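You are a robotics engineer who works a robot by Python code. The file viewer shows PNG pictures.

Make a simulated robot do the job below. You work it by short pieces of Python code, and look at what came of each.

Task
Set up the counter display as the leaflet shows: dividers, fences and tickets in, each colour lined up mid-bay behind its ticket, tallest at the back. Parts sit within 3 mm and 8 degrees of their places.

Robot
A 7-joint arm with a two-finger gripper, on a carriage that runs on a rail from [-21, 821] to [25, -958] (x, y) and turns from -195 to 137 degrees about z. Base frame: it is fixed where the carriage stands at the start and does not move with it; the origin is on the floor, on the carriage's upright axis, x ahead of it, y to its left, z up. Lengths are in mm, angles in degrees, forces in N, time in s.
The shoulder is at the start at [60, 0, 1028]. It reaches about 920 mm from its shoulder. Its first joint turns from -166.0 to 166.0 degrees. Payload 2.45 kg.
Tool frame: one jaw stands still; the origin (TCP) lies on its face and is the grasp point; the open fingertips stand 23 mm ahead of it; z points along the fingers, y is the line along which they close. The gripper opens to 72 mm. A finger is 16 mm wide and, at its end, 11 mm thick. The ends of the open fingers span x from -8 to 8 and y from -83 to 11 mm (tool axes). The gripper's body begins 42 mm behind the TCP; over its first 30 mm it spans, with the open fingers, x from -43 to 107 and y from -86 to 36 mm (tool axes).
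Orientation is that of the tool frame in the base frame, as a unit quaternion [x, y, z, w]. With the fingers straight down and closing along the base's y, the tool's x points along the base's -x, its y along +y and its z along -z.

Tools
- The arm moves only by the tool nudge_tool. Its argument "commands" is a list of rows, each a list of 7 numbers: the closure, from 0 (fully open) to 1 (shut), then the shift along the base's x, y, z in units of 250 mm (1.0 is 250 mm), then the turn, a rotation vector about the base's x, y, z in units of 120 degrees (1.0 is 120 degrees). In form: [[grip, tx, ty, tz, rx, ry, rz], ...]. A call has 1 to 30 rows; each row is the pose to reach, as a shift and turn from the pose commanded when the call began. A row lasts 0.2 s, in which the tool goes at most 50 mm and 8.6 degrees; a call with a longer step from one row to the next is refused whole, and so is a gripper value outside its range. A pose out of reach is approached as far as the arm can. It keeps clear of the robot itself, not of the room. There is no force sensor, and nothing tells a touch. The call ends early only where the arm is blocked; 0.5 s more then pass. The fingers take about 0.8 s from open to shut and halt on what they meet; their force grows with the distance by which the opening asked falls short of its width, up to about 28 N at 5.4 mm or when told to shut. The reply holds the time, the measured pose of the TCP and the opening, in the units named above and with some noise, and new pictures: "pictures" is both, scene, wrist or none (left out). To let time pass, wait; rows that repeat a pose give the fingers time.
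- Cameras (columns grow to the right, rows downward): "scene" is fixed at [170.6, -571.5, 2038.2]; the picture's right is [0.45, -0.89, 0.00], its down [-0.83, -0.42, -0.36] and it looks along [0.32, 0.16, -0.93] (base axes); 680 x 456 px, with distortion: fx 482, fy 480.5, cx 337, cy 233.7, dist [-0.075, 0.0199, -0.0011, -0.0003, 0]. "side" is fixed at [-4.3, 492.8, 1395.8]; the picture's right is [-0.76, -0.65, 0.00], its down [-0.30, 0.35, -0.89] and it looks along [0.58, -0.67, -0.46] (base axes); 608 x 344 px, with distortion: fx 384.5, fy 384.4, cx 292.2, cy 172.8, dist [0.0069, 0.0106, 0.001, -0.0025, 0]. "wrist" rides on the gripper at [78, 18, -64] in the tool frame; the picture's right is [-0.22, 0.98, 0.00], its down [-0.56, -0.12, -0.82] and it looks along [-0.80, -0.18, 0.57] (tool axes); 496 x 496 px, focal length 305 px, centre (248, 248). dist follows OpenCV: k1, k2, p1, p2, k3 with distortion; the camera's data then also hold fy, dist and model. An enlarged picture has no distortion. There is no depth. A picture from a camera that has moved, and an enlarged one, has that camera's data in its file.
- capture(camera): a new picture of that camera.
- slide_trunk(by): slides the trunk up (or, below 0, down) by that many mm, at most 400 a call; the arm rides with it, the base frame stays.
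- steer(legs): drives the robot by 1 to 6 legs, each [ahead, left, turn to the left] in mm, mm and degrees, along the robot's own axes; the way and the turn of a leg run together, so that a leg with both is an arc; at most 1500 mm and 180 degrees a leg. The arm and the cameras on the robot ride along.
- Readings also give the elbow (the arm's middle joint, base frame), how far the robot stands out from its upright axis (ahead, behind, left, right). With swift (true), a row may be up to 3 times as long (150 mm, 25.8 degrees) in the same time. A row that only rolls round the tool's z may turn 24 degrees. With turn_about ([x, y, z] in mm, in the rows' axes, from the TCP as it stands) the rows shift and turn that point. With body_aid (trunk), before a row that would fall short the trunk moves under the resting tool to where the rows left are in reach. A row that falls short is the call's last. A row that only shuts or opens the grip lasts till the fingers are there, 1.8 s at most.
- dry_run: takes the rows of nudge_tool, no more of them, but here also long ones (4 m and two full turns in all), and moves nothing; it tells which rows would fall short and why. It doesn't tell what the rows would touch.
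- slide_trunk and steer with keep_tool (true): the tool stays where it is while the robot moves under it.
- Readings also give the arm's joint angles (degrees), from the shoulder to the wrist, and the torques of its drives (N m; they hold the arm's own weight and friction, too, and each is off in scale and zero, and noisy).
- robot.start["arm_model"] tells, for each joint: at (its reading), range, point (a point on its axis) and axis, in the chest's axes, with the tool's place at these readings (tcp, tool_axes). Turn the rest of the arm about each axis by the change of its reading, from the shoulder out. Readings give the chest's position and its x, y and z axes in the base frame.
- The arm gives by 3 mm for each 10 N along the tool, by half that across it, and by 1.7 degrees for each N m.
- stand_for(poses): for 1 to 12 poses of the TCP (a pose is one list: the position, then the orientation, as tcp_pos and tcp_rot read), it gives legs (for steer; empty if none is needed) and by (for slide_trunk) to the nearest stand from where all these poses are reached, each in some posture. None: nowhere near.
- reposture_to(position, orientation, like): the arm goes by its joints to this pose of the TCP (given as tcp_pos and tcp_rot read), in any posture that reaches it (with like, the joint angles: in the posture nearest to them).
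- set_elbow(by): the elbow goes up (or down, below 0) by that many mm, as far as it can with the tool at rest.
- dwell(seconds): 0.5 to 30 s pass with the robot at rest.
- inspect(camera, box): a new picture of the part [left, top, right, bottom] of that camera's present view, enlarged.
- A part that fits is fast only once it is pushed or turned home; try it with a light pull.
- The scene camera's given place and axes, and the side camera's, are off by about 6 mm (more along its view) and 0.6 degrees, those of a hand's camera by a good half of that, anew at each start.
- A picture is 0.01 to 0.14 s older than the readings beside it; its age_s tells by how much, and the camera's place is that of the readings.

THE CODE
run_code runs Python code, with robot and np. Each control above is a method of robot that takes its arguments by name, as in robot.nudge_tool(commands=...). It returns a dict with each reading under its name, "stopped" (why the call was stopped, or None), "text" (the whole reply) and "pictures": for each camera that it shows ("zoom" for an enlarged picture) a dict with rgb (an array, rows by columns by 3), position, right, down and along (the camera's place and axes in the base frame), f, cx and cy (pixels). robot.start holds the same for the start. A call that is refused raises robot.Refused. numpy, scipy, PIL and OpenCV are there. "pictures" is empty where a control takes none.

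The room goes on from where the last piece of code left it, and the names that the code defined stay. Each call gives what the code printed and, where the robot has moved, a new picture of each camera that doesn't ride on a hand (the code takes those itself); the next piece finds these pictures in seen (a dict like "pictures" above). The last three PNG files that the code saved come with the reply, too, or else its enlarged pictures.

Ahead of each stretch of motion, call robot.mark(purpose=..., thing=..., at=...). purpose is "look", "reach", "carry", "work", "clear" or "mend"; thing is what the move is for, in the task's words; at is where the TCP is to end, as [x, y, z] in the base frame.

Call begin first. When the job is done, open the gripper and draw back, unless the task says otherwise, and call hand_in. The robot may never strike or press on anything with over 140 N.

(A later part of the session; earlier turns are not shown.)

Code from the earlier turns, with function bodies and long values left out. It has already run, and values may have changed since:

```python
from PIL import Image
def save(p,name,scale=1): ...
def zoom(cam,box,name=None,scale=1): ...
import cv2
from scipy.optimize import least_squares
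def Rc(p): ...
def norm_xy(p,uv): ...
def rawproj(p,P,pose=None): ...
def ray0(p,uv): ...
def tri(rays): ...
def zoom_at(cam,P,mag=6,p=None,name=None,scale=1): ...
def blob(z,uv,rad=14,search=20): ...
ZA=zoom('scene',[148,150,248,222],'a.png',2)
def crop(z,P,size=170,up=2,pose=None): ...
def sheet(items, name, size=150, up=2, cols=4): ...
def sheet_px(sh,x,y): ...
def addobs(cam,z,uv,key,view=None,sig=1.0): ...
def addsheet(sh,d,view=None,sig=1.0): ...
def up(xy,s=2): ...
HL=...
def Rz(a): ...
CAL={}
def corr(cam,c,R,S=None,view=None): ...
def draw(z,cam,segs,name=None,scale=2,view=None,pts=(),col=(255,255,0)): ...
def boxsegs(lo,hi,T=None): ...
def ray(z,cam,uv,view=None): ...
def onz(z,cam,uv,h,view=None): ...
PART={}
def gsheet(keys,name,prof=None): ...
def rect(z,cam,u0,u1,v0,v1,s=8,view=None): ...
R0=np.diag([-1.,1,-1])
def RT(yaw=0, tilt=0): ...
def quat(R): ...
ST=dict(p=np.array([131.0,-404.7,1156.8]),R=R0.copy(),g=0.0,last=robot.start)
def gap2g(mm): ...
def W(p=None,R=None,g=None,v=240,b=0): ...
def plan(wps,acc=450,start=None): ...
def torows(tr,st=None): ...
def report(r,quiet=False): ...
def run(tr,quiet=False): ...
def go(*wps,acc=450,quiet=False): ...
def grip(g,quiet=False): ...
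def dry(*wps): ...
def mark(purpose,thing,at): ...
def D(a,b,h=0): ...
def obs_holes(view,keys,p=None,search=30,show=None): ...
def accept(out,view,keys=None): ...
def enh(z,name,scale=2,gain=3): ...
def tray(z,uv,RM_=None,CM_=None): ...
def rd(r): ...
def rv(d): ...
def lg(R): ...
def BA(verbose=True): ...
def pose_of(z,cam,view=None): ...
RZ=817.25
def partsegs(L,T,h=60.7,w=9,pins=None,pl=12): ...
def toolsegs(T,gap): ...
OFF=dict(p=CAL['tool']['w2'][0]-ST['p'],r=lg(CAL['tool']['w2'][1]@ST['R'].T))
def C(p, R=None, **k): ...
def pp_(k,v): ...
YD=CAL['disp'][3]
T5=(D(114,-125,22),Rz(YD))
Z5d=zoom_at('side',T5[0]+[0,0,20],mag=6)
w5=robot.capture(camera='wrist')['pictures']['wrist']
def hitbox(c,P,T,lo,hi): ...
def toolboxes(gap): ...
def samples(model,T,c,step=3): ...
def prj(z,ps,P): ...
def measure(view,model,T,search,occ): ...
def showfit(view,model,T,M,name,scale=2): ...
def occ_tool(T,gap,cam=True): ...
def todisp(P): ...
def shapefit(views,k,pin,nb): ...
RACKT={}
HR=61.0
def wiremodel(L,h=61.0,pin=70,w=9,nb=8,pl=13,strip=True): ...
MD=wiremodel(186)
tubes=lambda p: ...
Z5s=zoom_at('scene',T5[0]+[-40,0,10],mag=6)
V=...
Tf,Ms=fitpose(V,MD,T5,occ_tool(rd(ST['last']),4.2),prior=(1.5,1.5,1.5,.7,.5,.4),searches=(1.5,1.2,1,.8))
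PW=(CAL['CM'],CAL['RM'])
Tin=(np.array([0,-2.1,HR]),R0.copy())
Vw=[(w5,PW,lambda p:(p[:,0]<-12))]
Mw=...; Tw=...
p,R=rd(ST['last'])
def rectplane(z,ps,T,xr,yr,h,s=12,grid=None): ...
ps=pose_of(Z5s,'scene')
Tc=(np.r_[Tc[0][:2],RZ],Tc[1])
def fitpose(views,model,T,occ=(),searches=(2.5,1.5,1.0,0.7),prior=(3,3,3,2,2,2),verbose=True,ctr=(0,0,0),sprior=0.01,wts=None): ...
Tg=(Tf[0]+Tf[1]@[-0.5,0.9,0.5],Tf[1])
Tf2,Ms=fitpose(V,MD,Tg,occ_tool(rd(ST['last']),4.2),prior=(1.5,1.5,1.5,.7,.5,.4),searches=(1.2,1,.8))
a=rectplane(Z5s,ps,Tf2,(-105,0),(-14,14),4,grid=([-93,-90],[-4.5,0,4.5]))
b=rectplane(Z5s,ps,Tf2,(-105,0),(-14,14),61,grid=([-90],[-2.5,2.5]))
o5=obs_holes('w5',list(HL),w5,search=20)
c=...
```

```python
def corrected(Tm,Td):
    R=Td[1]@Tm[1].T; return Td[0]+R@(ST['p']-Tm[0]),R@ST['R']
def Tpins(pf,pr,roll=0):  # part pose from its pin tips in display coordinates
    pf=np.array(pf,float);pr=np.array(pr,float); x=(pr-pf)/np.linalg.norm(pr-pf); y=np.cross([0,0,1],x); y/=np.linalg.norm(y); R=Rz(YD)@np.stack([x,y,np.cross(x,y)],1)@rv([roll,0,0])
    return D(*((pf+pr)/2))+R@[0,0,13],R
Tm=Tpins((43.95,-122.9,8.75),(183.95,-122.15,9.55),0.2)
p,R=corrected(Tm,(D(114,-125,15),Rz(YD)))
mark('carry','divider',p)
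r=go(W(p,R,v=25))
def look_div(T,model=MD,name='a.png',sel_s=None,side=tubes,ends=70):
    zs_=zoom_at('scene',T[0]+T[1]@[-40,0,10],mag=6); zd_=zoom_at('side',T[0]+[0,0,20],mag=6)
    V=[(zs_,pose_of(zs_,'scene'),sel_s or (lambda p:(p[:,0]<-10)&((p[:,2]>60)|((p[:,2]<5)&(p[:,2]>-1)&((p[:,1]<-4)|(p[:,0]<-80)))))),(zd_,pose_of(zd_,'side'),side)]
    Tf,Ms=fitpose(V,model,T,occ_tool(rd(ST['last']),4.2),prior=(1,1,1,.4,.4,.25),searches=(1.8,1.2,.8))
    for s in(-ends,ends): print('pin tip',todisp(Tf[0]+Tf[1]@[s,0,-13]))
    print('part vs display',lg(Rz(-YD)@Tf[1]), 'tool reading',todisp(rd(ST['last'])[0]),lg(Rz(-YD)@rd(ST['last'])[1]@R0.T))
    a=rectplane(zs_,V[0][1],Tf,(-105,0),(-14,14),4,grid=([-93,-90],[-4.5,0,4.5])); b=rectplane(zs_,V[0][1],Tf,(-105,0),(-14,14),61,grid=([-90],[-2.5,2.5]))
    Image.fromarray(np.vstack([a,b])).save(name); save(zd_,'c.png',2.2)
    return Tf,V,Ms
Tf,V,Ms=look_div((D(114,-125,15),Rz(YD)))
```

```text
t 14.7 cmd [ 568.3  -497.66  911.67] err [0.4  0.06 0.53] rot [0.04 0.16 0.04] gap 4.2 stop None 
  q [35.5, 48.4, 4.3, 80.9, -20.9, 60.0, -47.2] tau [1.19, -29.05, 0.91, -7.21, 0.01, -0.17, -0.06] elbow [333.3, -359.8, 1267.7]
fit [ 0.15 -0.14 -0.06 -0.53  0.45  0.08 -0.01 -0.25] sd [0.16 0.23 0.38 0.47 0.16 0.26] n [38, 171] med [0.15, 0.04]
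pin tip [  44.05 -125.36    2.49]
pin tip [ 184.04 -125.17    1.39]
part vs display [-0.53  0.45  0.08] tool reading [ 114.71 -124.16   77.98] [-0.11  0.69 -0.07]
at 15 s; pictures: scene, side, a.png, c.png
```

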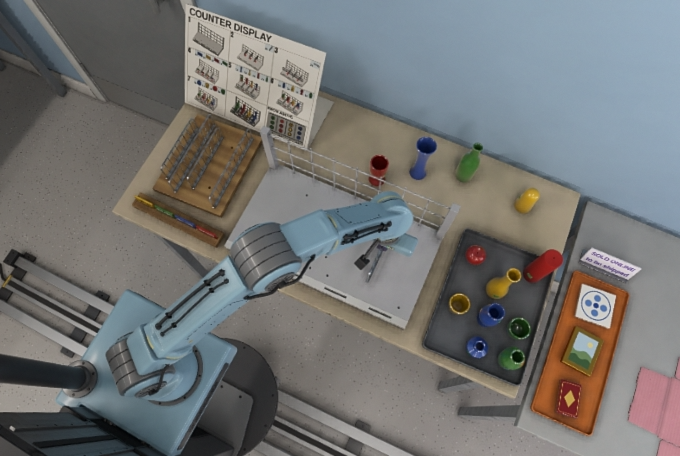

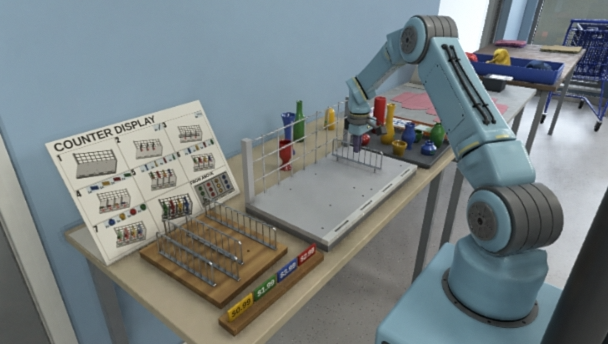

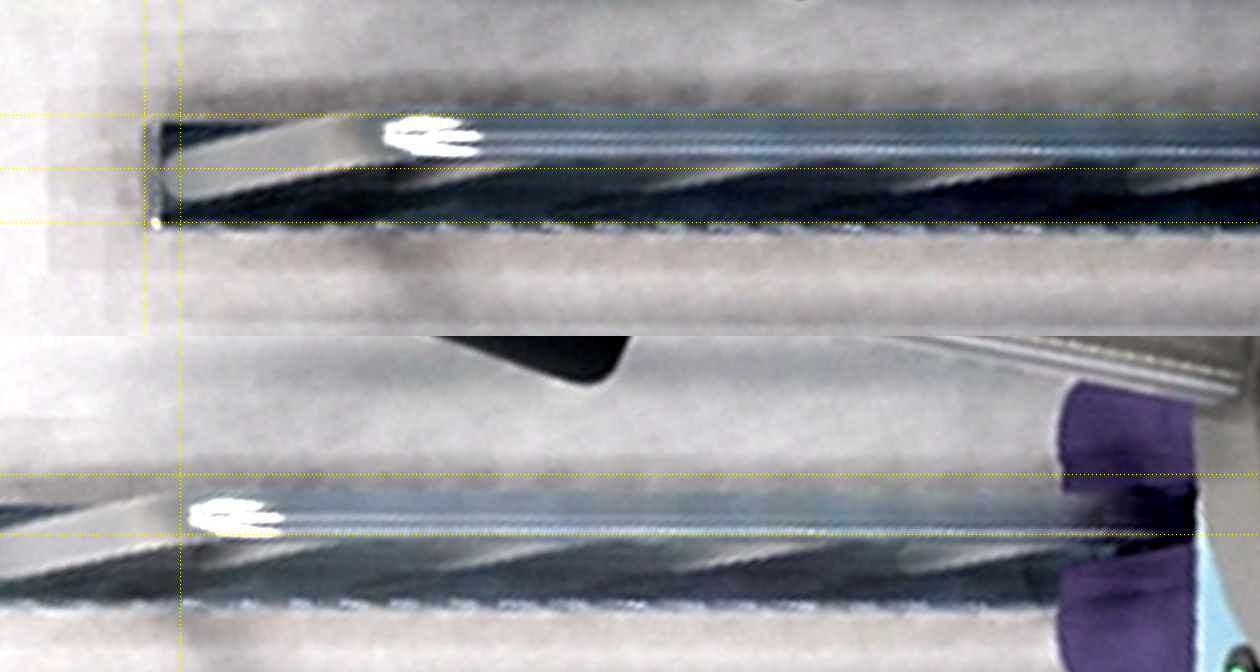

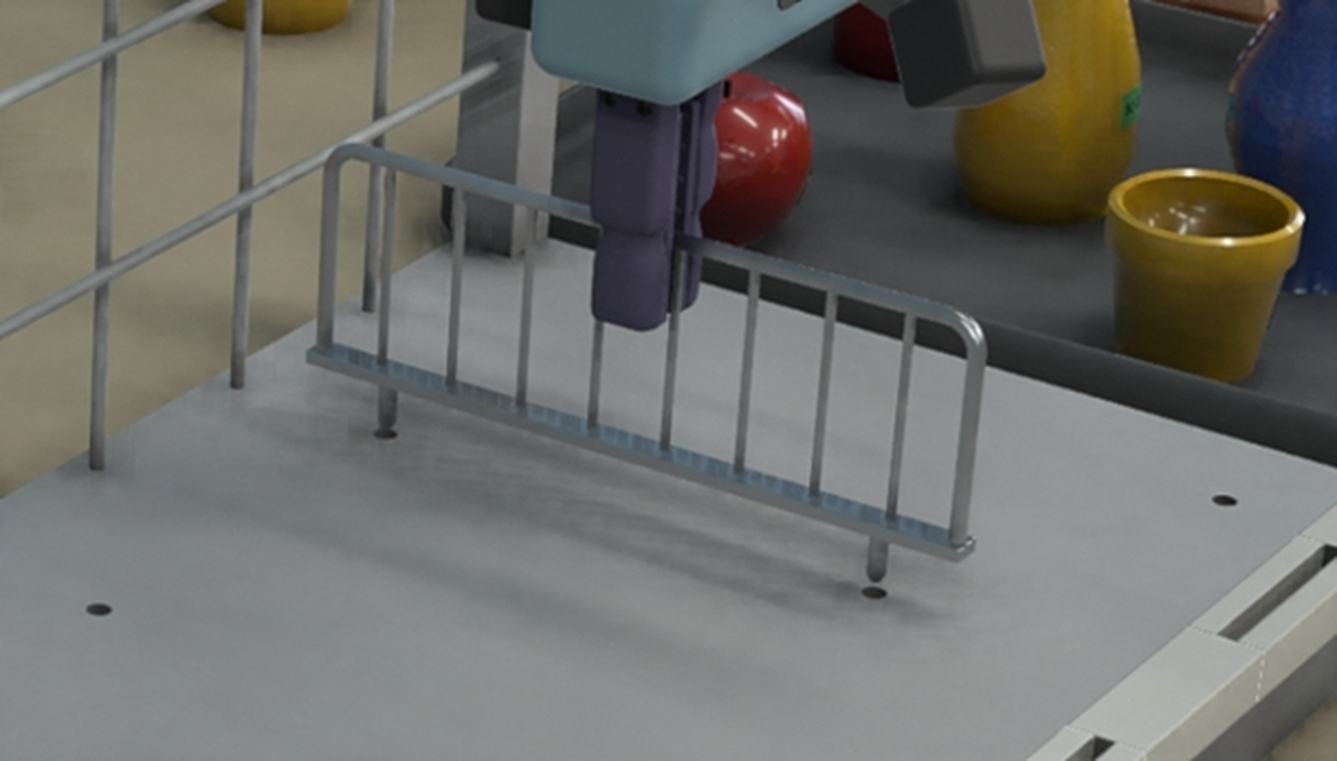

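```python
Tm=Tpins((44.2,-125.75,2.4),(184.2,-125.7,1.3),-0.1)
p,R=corrected(Tm,(D(114,-125,12),Rz(YD)))
mark('work','divider',p-[0,0,13])
r=go(W(p,R,v=15,b=1),W(p-[0,0,13],v=22))
Tf,V,Ms=look_div((D(114,-125,0),Rz(YD)))
```

```text
t 15.7 cmd [ 567.49 -497.09  895.82] err [-0.09  0.19  0.78] rot [-0.07  0.04  0.06] gap 4.2 stop None 
  q [35.8, 49.3, 4.5, 82.3, -20.0, 56.9, -46.3] tau [-0.66, -28.37, 0.72, -7.19, 0.01, 0.2, 0.02] elbow [334.2, -360.3, 1264.1]
fit [-0.88  1.7   0.38 -0.02  0.04 -0.04  0.36 -0.05] sd [0.12 0.18 0.24 0.27 0.13 0.18] n [36, 172] med [0.06, 0.03]
pin tip [  43.11 -123.25  -12.57]
pin tip [ 183.11 -123.35  -12.67]
part vs display [-0.02  0.04 -0.04] tool reading [ 113.43 -123.42   62.38] [-0.11  0.12 -0.07]
at 16 s; pictures: scene, side, a.png, c.png
```

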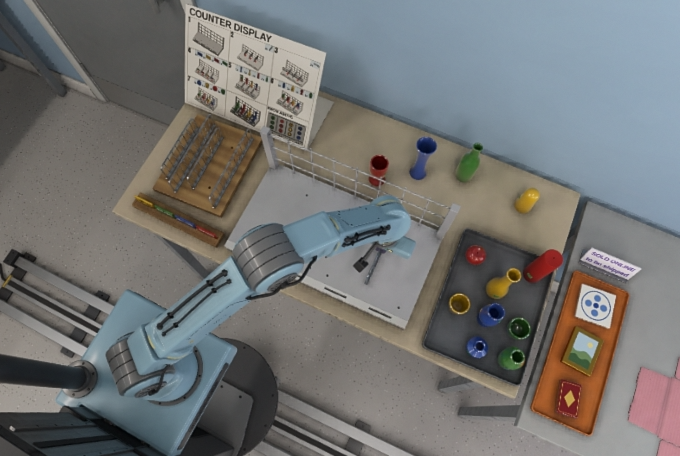

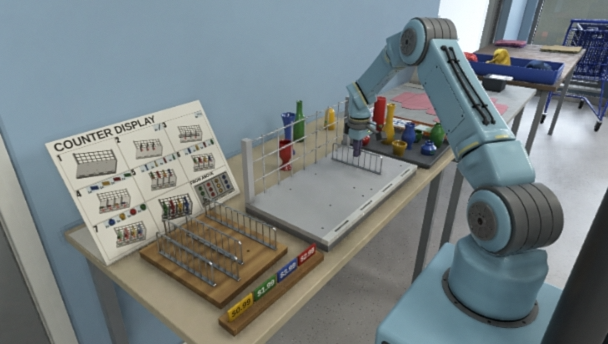

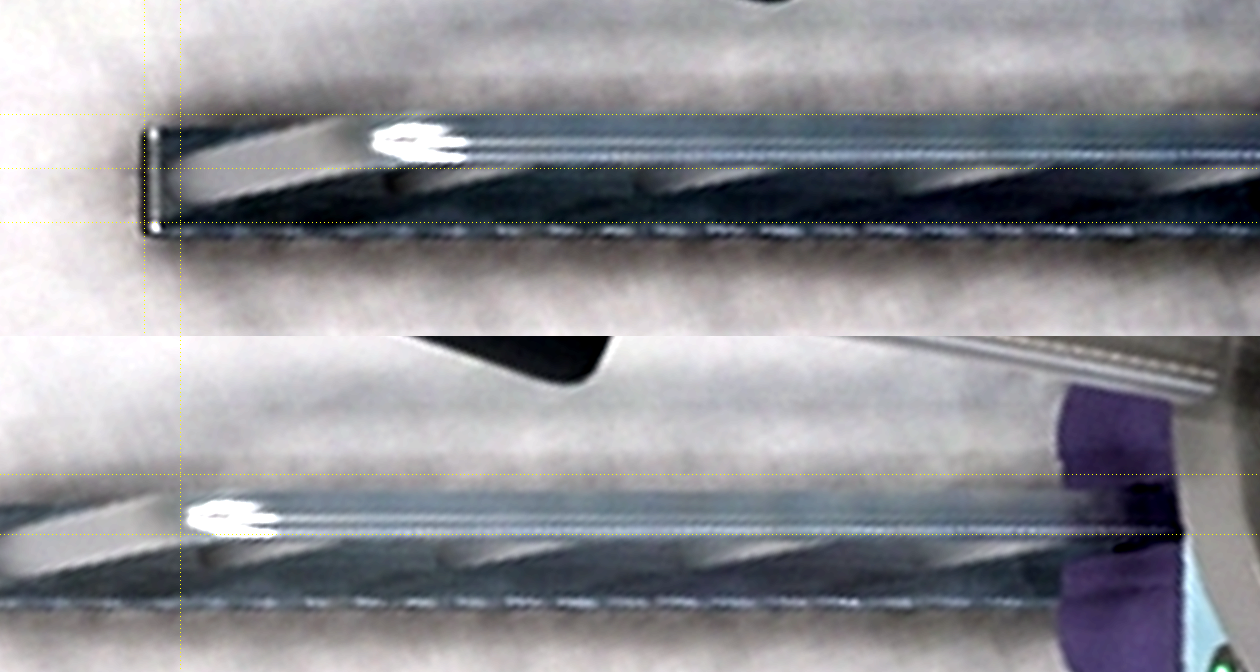

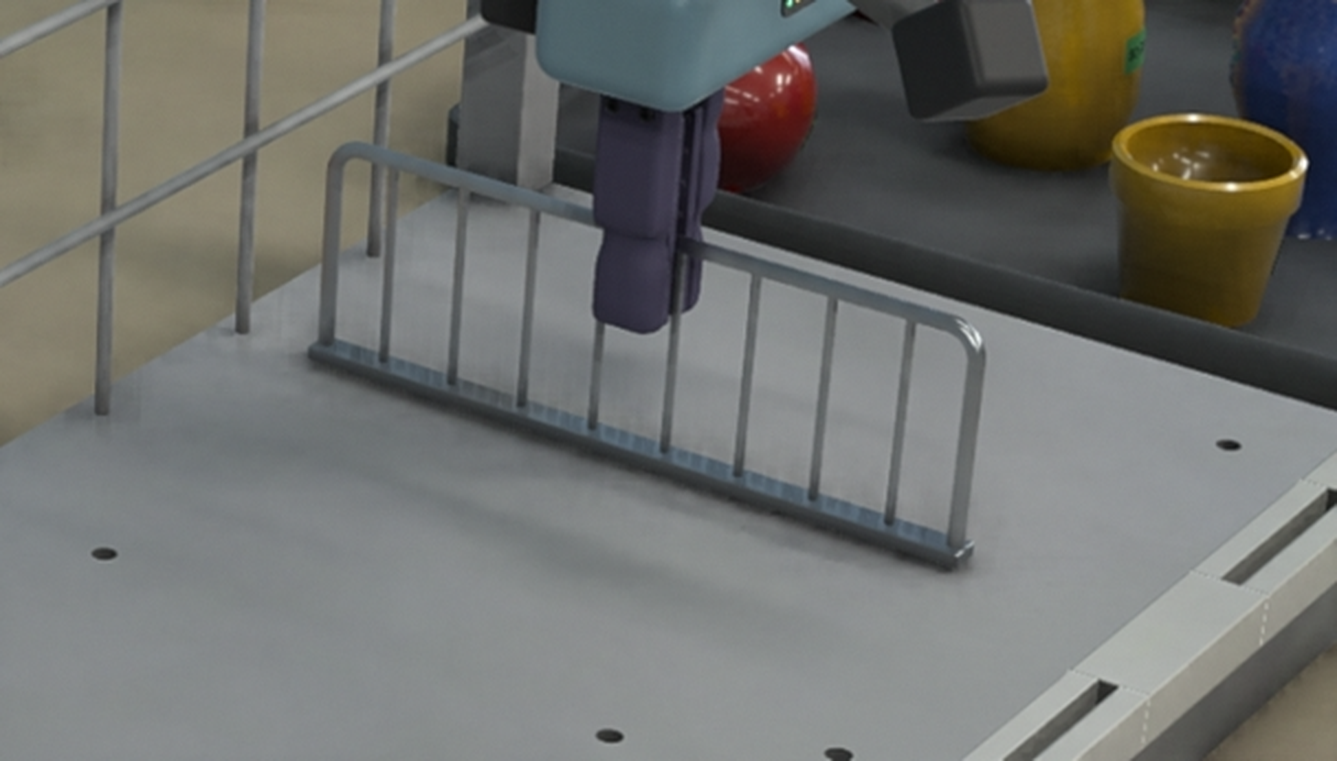

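```python
def seat(T,model=MD,sel=tubes,cam='side',name=None):
    zd_=zoom_at(cam,T[0]+[0,0,20],mag=6)
    V=[(zd_,pose_of(zd_,cam),sel)]
    Tf,Ms=fitpose(V,model,T,occ_tool(rd(ST['last']),max(ST['last']['finger_gap'],4.2)),prior=(.5,.02,3,.5,.5,.02),searches=(2.5,1.2,.8),verbose=False)
    print('  height',np.round(todisp(Tf[0]),2),'rot',lg(T[1].T@Tf[1]),len(Ms[0]))
    if name: save(zd_,name,2)
    return Tf
Td3=(D(114,-125,0),Rz(YD))
seat(Td3)
pc=ST['p'].copy()+[0,0,1.0]
mark('work','divider',pc-[0,0,5])
r=go(W(pc-[0,0,5],v=15)); seat(Td3,name='a.png')
r=go(W(pc+[0,0,2],v=15)); seat(Td3,name='b.png')
```

```text
height [ 114.   -125.     -0.38] rot [-0.22  0.01 -0.  ] 171
t 16.4 cmd [ 567.49 -497.09  891.82] err [ 0.71 -0.71  4.68] rot [ 0.04  0.04 -0.05] gap 4.2 stop None 
  q [35.8, 49.5, 4.6, 81.8, -20.0, 57.2, -46.3] tau [-0.51, -23.31, 0.45, -6.12, 0.08, -0.47, 0.02] elbow [338.0, -360.4, 1263.7]
  height [ 114.58 -125.     -1.03] rot [-0.1  -0.07 -0.  ] 169
t 17.4 cmd [ 567.49 -497.09  898.82] err [0.31 1.09 1.58] rot [ 0.16  0.16 -0.05] gap 4.2 stop None 
  q [35.8, 49.1, 4.5, 81.8, -20.1, 57.8, -46.6] tau [0.52, -28.4, 0.98, -7.75, -0.05, 0.04, -0.15] elbow [333.8, -355.6, 1265.5]
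  height [ 114.7  -125.      2.42] rot [0.34 0.32 0.  ] 167
at 17 s; pictures: scene, side, a.png, b.png
```

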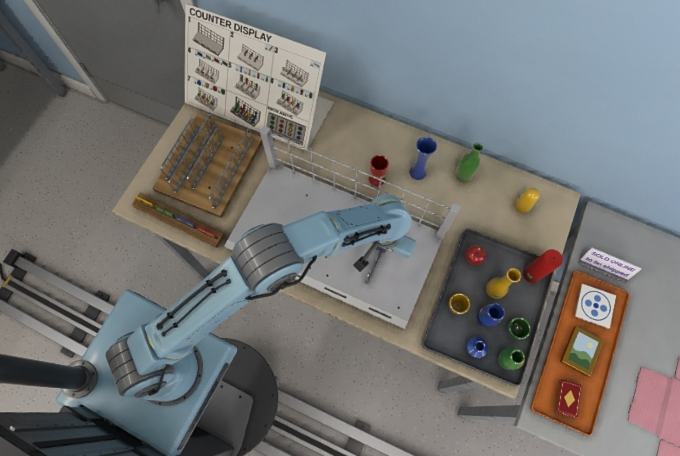

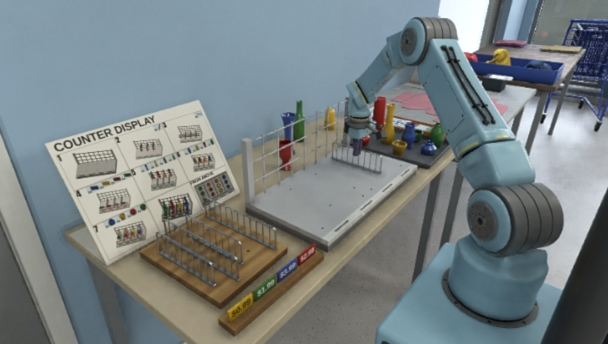

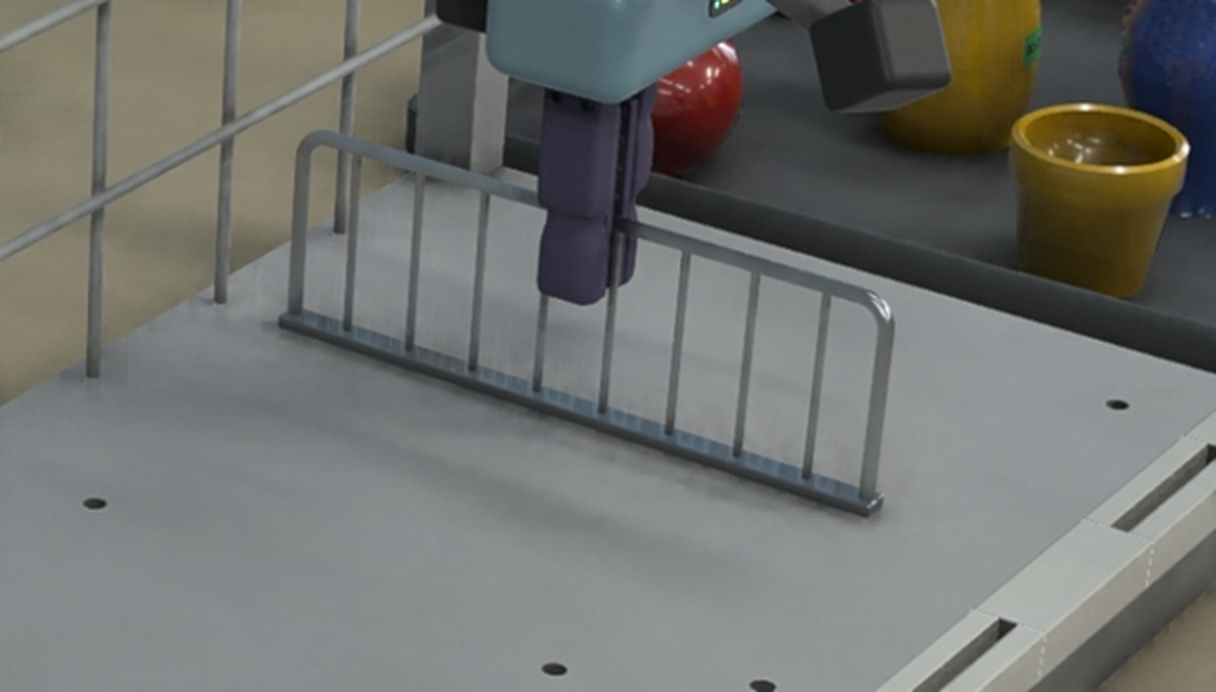

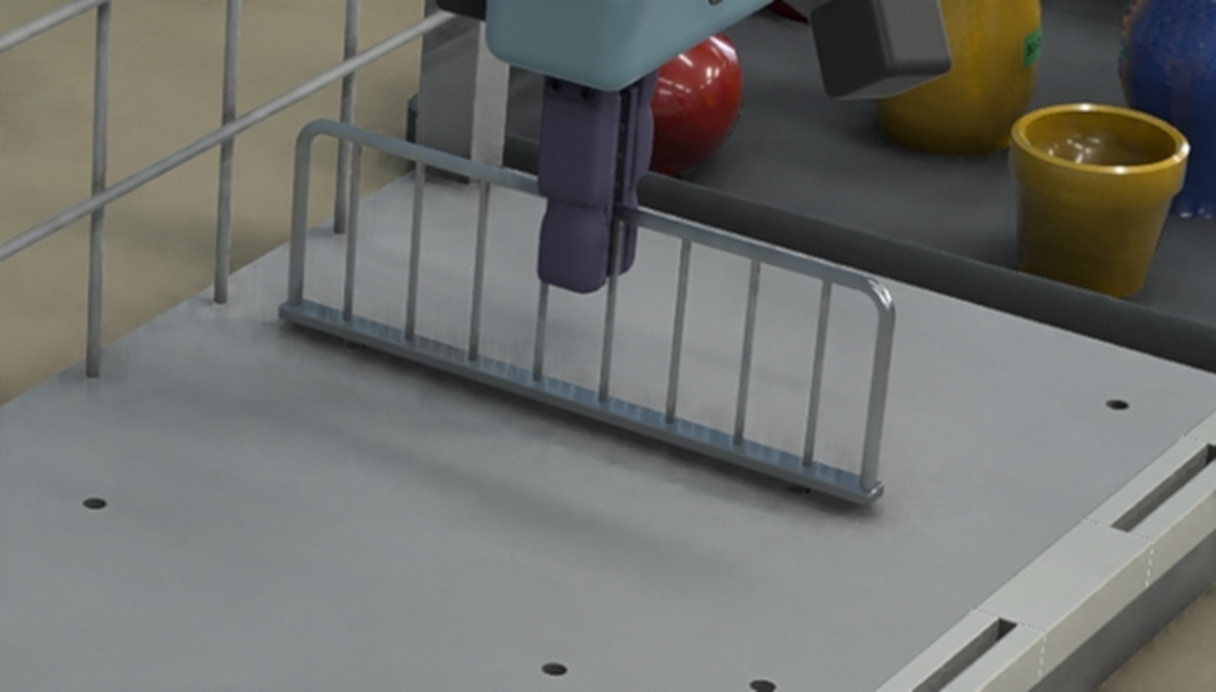

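```python
zr=zoom_at('scene',PART['D'][0]); zq=zoom_at('side',PART['D'][0],mag=5)
for s in(-70,70):
    P=pp_('D',(s,0,0)); a,_=blob(zr,rawproj(zr,P,pose_of(zr,'scene'))[0],12,5); b,_=blob(zq,rawproj(zq,P,pose_of(zq,'side'))[0],12,4)
    print('rack hole',tri([ray(zr,'scene',a),ray(zq,'side',b)]))
z0=ST['p']-[0,0,3.0]   # commanded pose at which the foot just touches
mark('work','divider',z0)
r=go(W(z0+[0,0,13],v=40),W(z0,v=30,b=1),W(z0-[0,0,11],v=25)); seat(Td3,name='a.png')
r=go(W(z0+[0,0,1.3],v=25)); seat(Td3,name='b.png')
```

```text
rack hole (array([535.57,  16.25, 817.98]), [0.043303957022302005, 0.04330395702222236])
rack hole (array([674.4 ,  25.12, 818.7 ]), [0.4207806285293812, 0.4207806285293187])
t 18.8 cmd [ 567.49 -497.09  884.82] err [-0.29 -0.31 11.18] rot [-0.07 -0.08 -0.05] gap 4.2 stop None 
  q [35.8, 49.6, 4.5, 81.9, -19.8, 56.9, -46.3] tau [0.82, -13.36, 0.24, -1.86, 0.05, -0.71, -0.06] elbow [337.9, -358.3, 1261.2]
  height [ 113.67 -125.     -0.78] rot [-0.1  -0.07 -0.  ] 169
t 19.8 cmd [ 567.49 -497.09  897.12] err [ 0.01 -1.21  1.18] rot [0.04 0.27 0.06] gap 4.2 stop None 
  q [35.8, 49.3, 4.5, 81.9, -20.0, 57.5, -46.6] tau [-0.03, -27.76, 0.7, -7.61, -0.04, 0.01, -0.1] elbow [335.8, -359.5, 1263.5]
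  height [ 113.37 -125.      0.84] rot [-0.07  0.21 -0.  ] 172
at 20 s; pictures: scene, side, a.png, b.png
```

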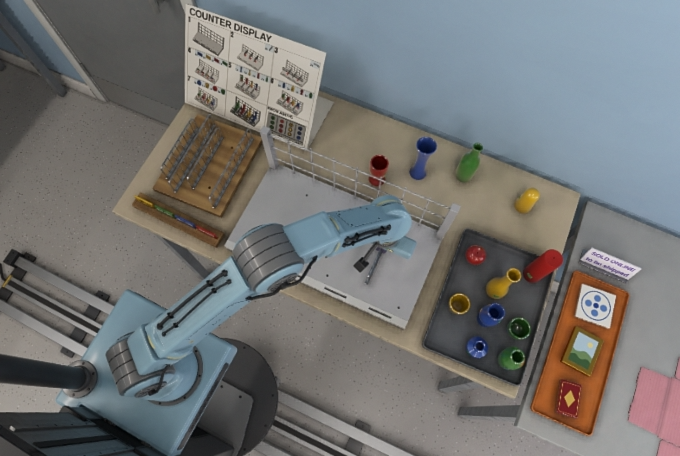

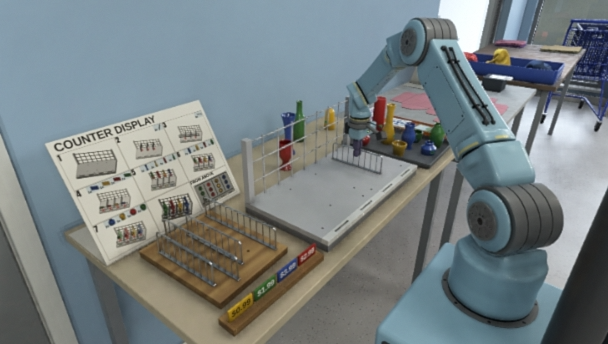

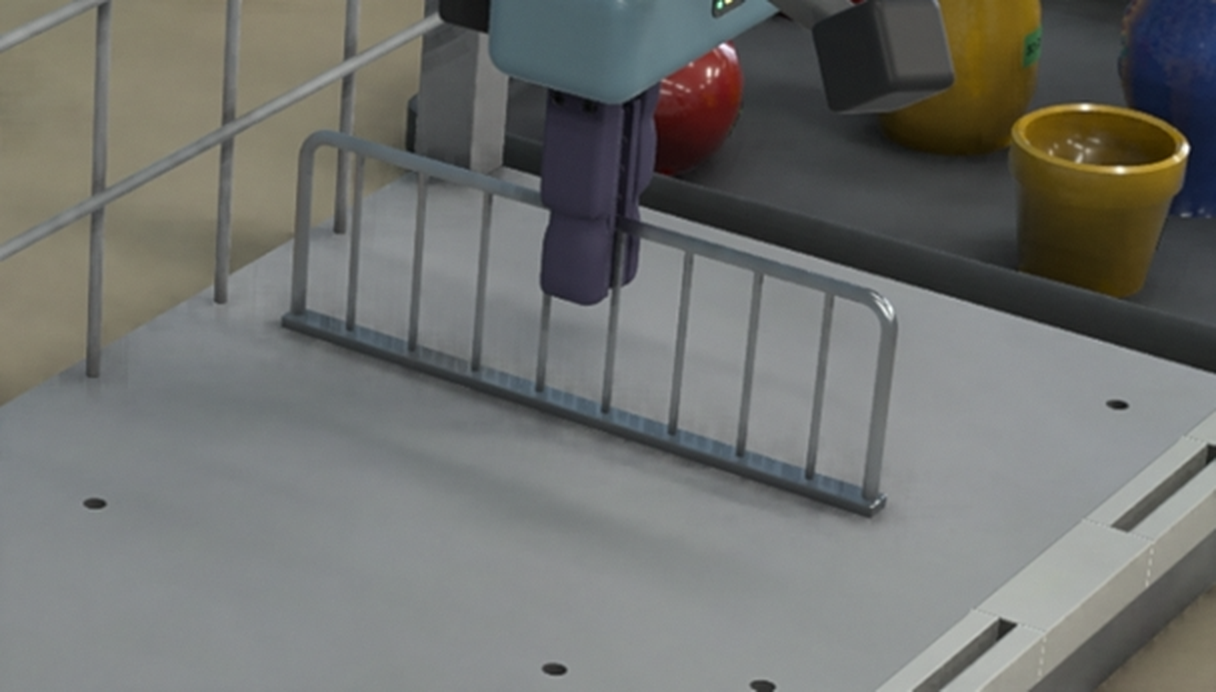

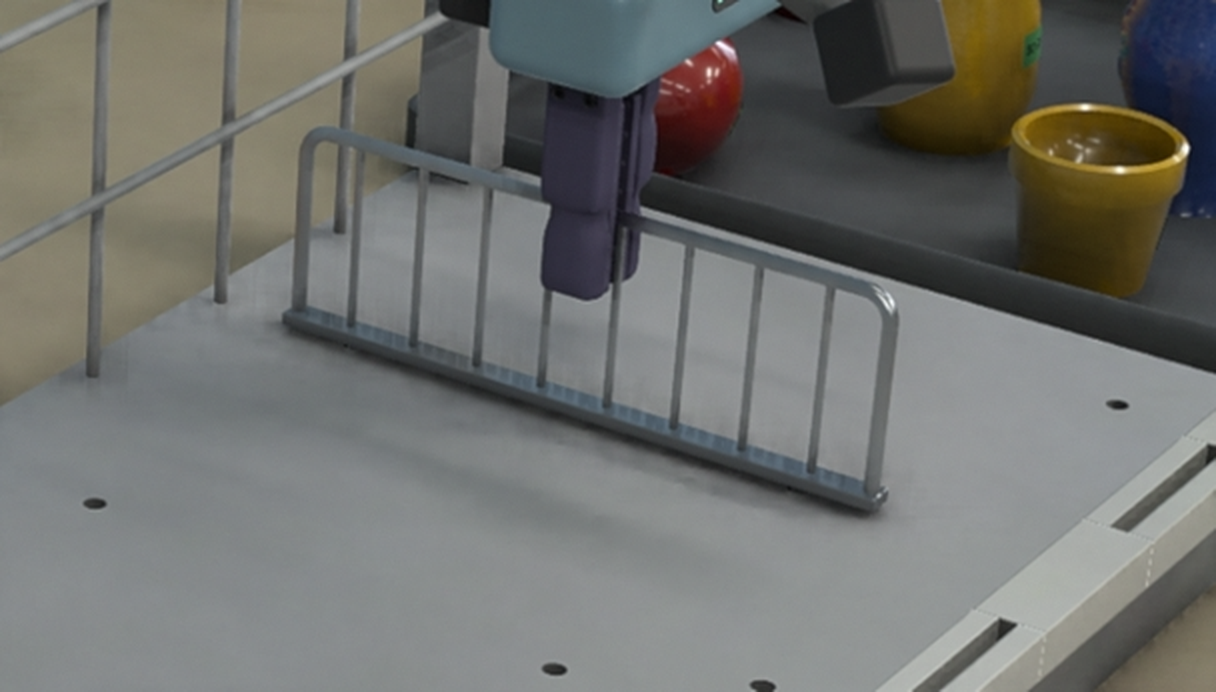

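```python
def release(gap=20): return [(ST['p'].copy(),ST['R'].copy(),gap2g(gap))]
def plan_from(tr,wps,acc=450):
    p,R,g=tr[-1]; return tr+plan(wps,acc,start=dict(p=p,R=R,g=g))
mark('work','divider',z0)
r=go(W(z0-[0,0,1.0],v=15),quiet=True)
for k in 'ABCDE':
    T=RACKT[k]; PART[k]=(np.r_[T[0][:2],RZ],Rz(3.97),PART[k][2])
print({k:PART[k][0] for k in PART})
PART['A']=(np.array([596.9,146.85,RZ]),Rz(3.97),186)
mark('clear','divider',ST['p']+[0,3,50])
r=grip(gap2g(20),quiet=True)
OFF['p']=np.array([0.6,-1.8,-1.0]); OFF['r']=np.array([-0.08,-0.2,-0.22])
p0=ST['p'].copy(); k='C'
mark('reach','divider',pp_(k,(0,2.1,HR)))
r=go(W(p0+[0,3,8],v=60,b=4),W(p0+[0,3,65],b=25),W([575,-80,960],b=60),C(pp_(k,(0,5.5,HR+62)),RT(3.97),g=gap2g(22),b=22),C(pp_(k,(0,4.5,HR+3)),g=gap2g(17),v=110,b=2),C(pp_(k,(0,2.1,HR)),g=gap2g(12),v=30))
seat(Td3,name='c.png')
def rail_in_tool(name='a.png',model=MD,y0=-2.1):
    w=robot.capture(camera='wrist')['pictures']['wrist']; w['half']=0.5
    Vw=[(w,PW,lambda p:(p[:,0]<-12)&(abs(p[:,1])<0.1)&(p[:,2]>5))]
    Tw,Mw=fitpose(Vw,model,(np.array([0,y0,HR]),R0.copy()),occ_tool((np.zeros(3),np.eye(3)),ST['last']['finger_gap'],False),prior=(1,2,.5,.3,.05,.1),searches=(3,1.5,.8),ctr=(0,0,HR),sprior=1e-4); showfit(Vw[0],model,Tw,Mw[0],name)
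    print('rail centre in tool',Tw[0]+Tw[1]@[0,0,HR],'foot',Tw[0]); return Tw
Tw=rail_in_tool()
```

```text
{'A': array([596.96, 146.6 , 817.25]), 'B': array([599.8 , 104.9 , 817.25]), 'C': array([602.64,  62.99, 817.25]), 'D': array([605.54,  21.01, 817.25]), 'E': array([608.47, -20.8 , 817.25])}
t 25.3 cmd [601.89  66.89 879.25] err [-0.29  0.21 -1.15] rot [-0.08 -0.09 -0.06] gap 11.9 stop None 
  q [-20.8, 49.3, 4.7, 86.2, -18.7, 52.2, 9.4] tau [-0.01, -27.18, 0.74, -7.05, -0.05, 0.08, -0.12] elbow [372.6, -47.8, 1264.1]
  height [ 113.73 -125.     -0.68] rot [-0.06 -0.05 -0.  ] 191
fit [ 1.11 -1.41  0.02 -0.09  0.    0.   -0.  ] sd [0.59 0.22 0.49 0.39 0.05 0.1 ] n [48] med [0.05]
rail centre in tool [-1.11 -3.51 -0.02] foot [-1.11 -3.61 60.98]
at 25 s; pictures: scene, side, c.png, a.png
```

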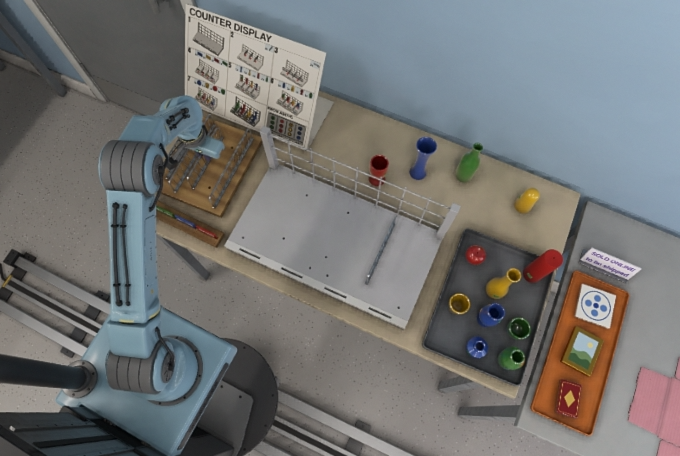

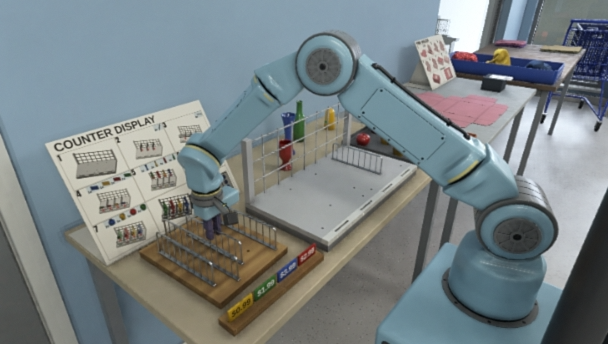

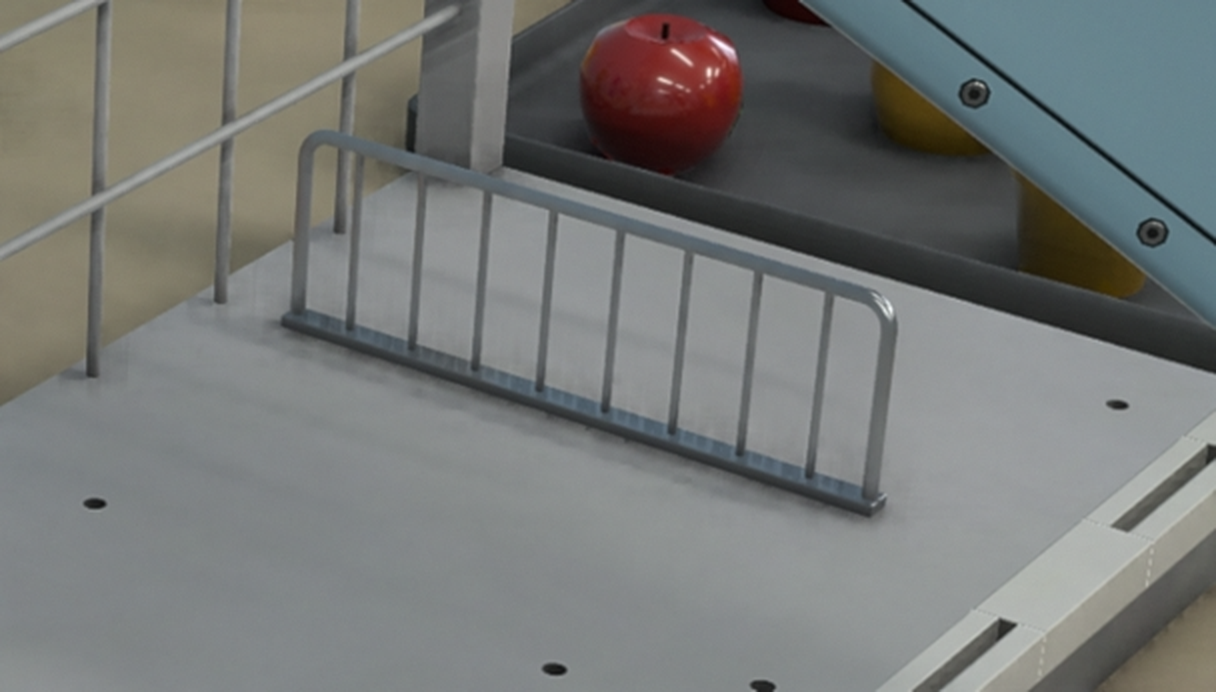

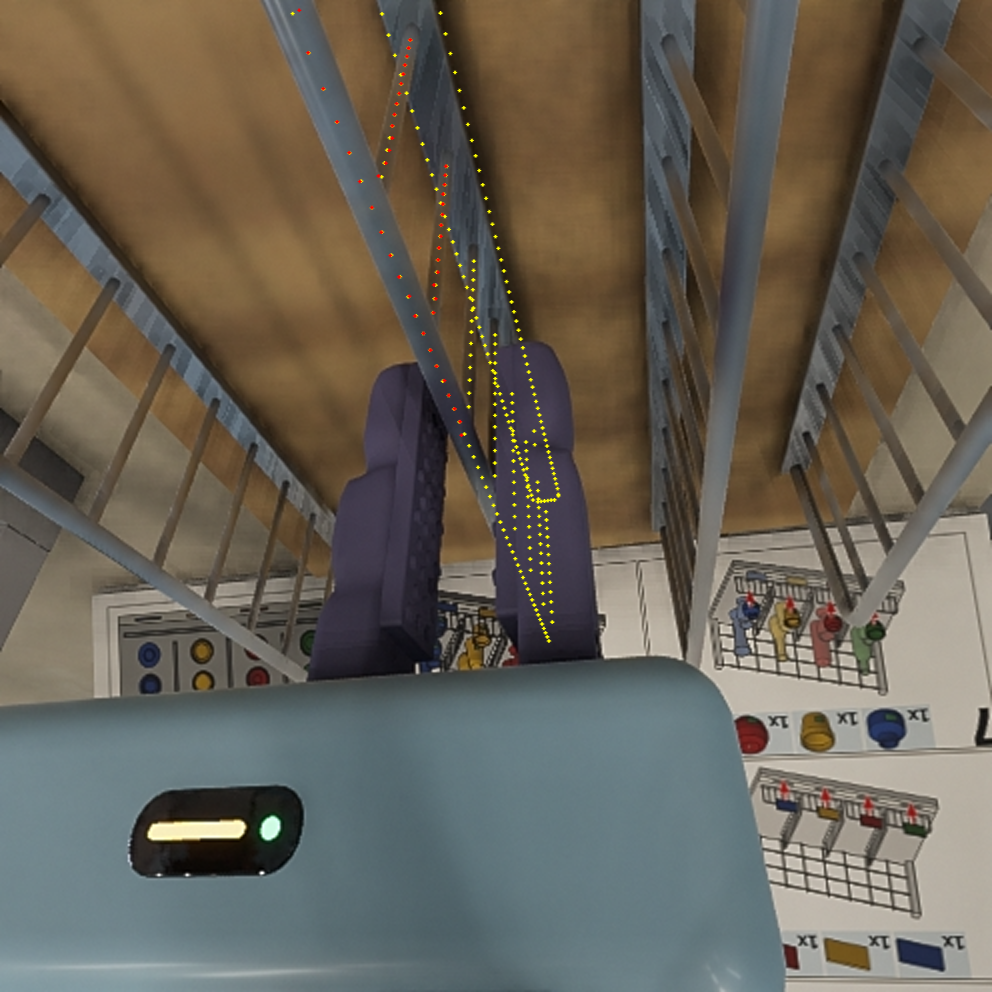

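```python
def close_at(dp,g0=8):
    tr=[(ST['p']+dp,ST['R'].copy(),gap2g(g0))]; tr.append((tr[0][0],tr[0][1],1.0)); return run(tr)
r=close_at(Rz(4)@[0.9,-1.4,0])
OFF['p']=np.array([0.0,0.3,0.0]); OFF['r']=np.array([0.0,-0.05,0.05])
tgt=D(114,0+2.1,HR+17)
mark('carry','divider',tgt)
p0=ST['p'].copy()
r=go(W(p0+[0,0,16],v=50),W([p0[0],p0[1],982],b=25),W([535,-75,992],RT(YD),b=50),C(D(100,14,HR+62),RT(YD),b=25),C(tgt,RT(YD),v=100))
MD=[m for m in MD if m[0]=='t']+[('b',(-92.4,-4.6,1.2),(92.4,4.6,3.9),0)]
Tf,V,Ms=look_div((D(114,0,17),Rz(YD))); save(V[0][0],'b.png',1.5)
```

```text
t 25.9 cmd [602.89  65.55 879.25] err [-0.59 -0.25 -0.35] rot [-0.08 -0.09 -0.06] gap 4.7 stop None 
  q [-20.6, 49.3, 4.7, 86.2, -18.7, 52.2, 9.2] tau [0.09, -27.33, 0.81, -6.97, 0.02, 0.02, -0.05] elbow [376.1, -49.2, 1266.7]
t 29.9 cmd [ 564.55 -371.71  912.22] err [-1.05  0.81  1.18] rot [ 0.11 -0.05  0.21] gap 4.7 stop None 
  q [24.4, 40.8, 3.3, 97.3, -16.0, 49.0, -34.0] tau [0.37, -24.76, 0.66, -6.47, 0.06, -0.13, -0.03] elbow [333.8, -287.4, 1310.1]
fit [ 1.13 -1.56 -0.93  0.17  0.08 -0.69 -0.28  1.18] sd [0.19 0.35 0.56 0.4  0.29 0.53] n [32, 117] med [0.21, 0.06]
pin tip [45.12 -0.67  3.17]
pin tip [185.1   -2.37   2.98]
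part vs display [ 0.17  0.08 -0.69] tool reading [112.96   2.64  79.18] [ 0.11 -0.    0.16]
at 30 s; pictures: scene, side, a.png, c.png, b.png
```

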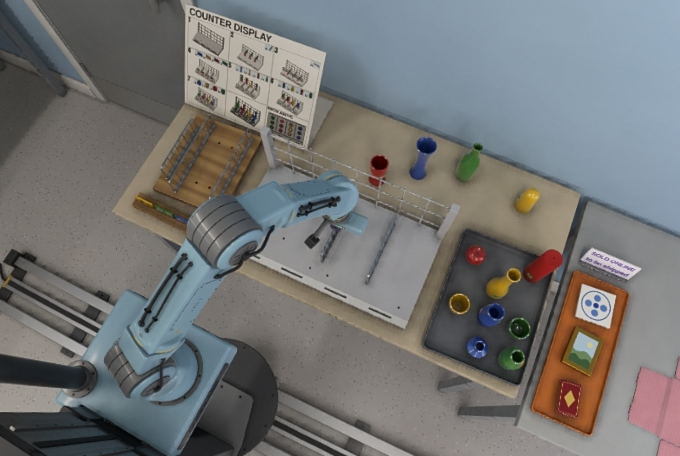

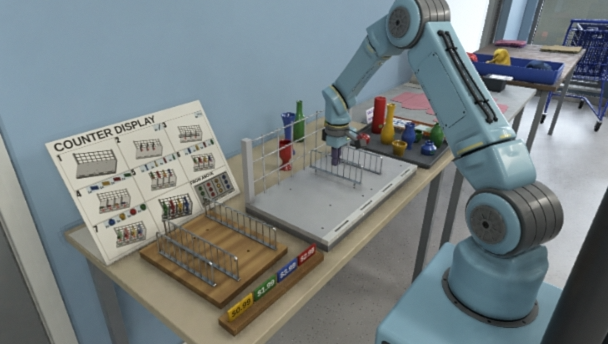

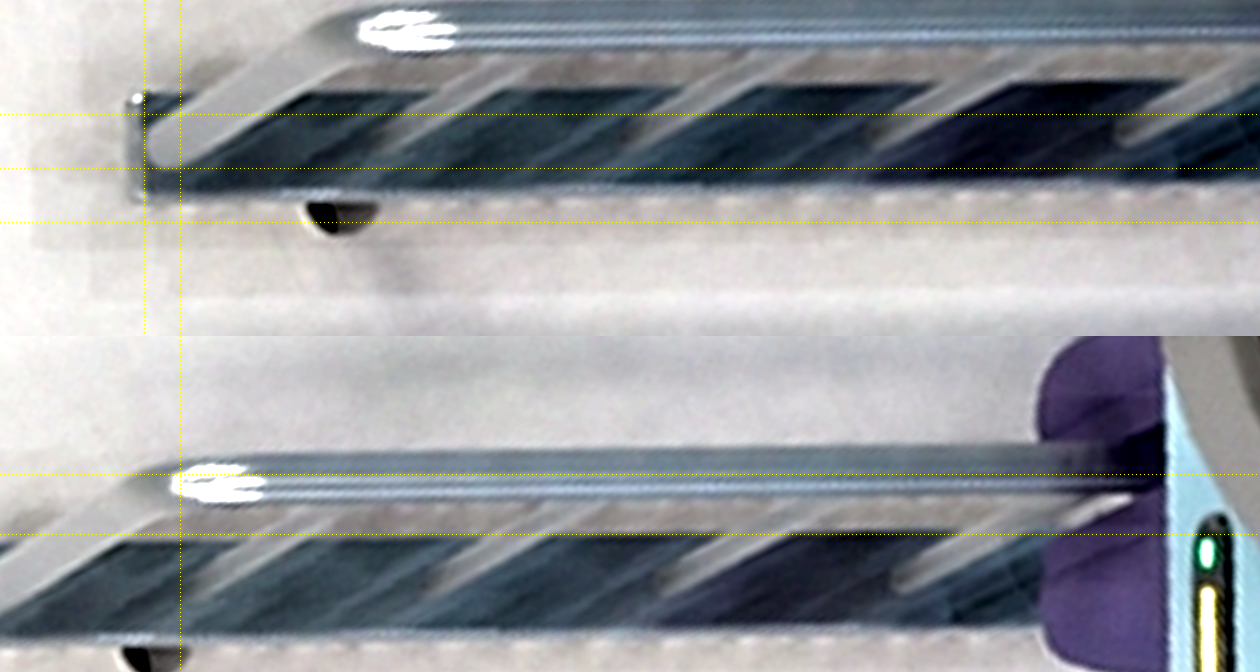

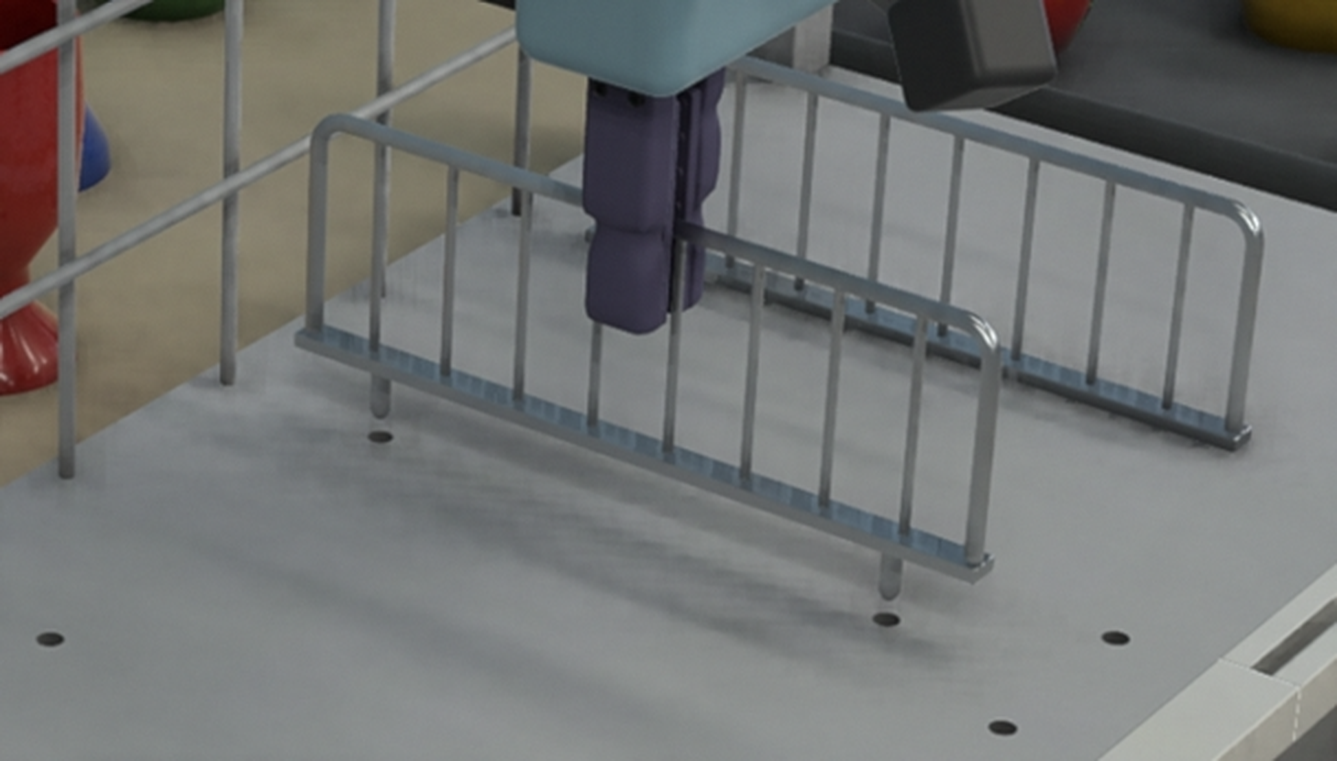

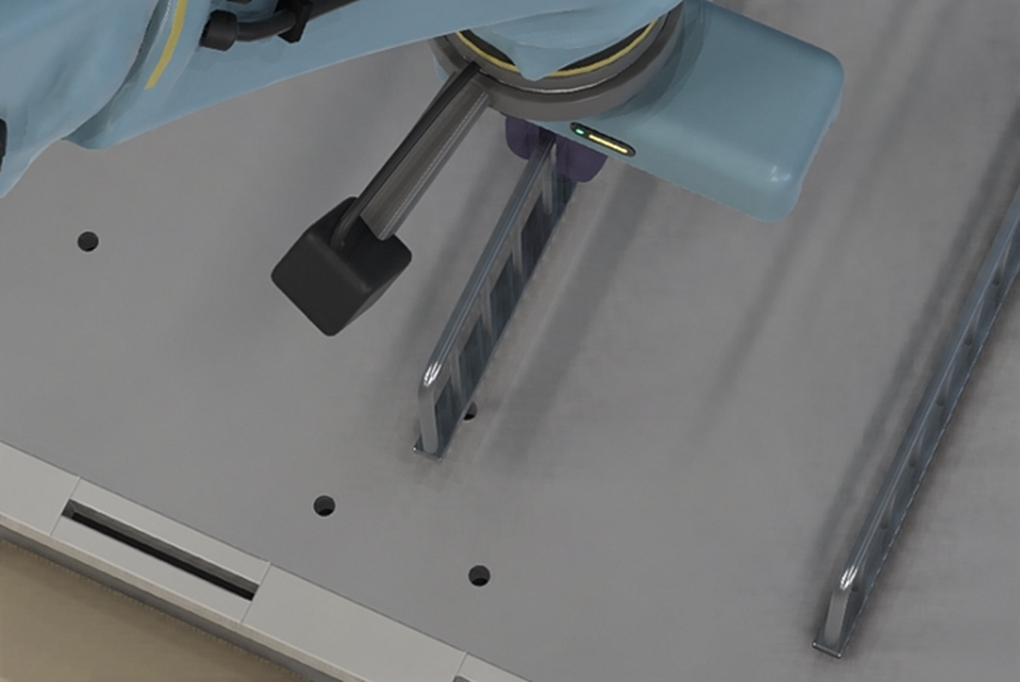

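```python
sel_left=lambda p:(p[:,0]<-10)&((p[:,2]>5)|((p[:,2]>3)&(p[:,1]>4)&(p[:,0]>-88)))
Tg=(D(114,1.3,17),Rz(YD))
Tf,V,Ms=look_div(Tg,sel_s=sel_left); showfit(V[0],MD,Tf,Ms[0],'b.png')
```

```text
fit [-0.38 -0.26  0.94 -0.07 -0.29  0.01 -0.36  0.15] sd [0.12 0.19 0.22 0.2  0.14 0.19] n [41, 173] med [0.11, 0.07]
pin tip [43.69  1.01  4.58]
pin tip [183.69   1.04   5.3 ]
part vs display [-0.07 -0.29  0.01] tool reading [112.96   2.64  79.18] [ 0.11 -0.    0.16]
at 30 s; pictures: a.png, c.png, b.png
```

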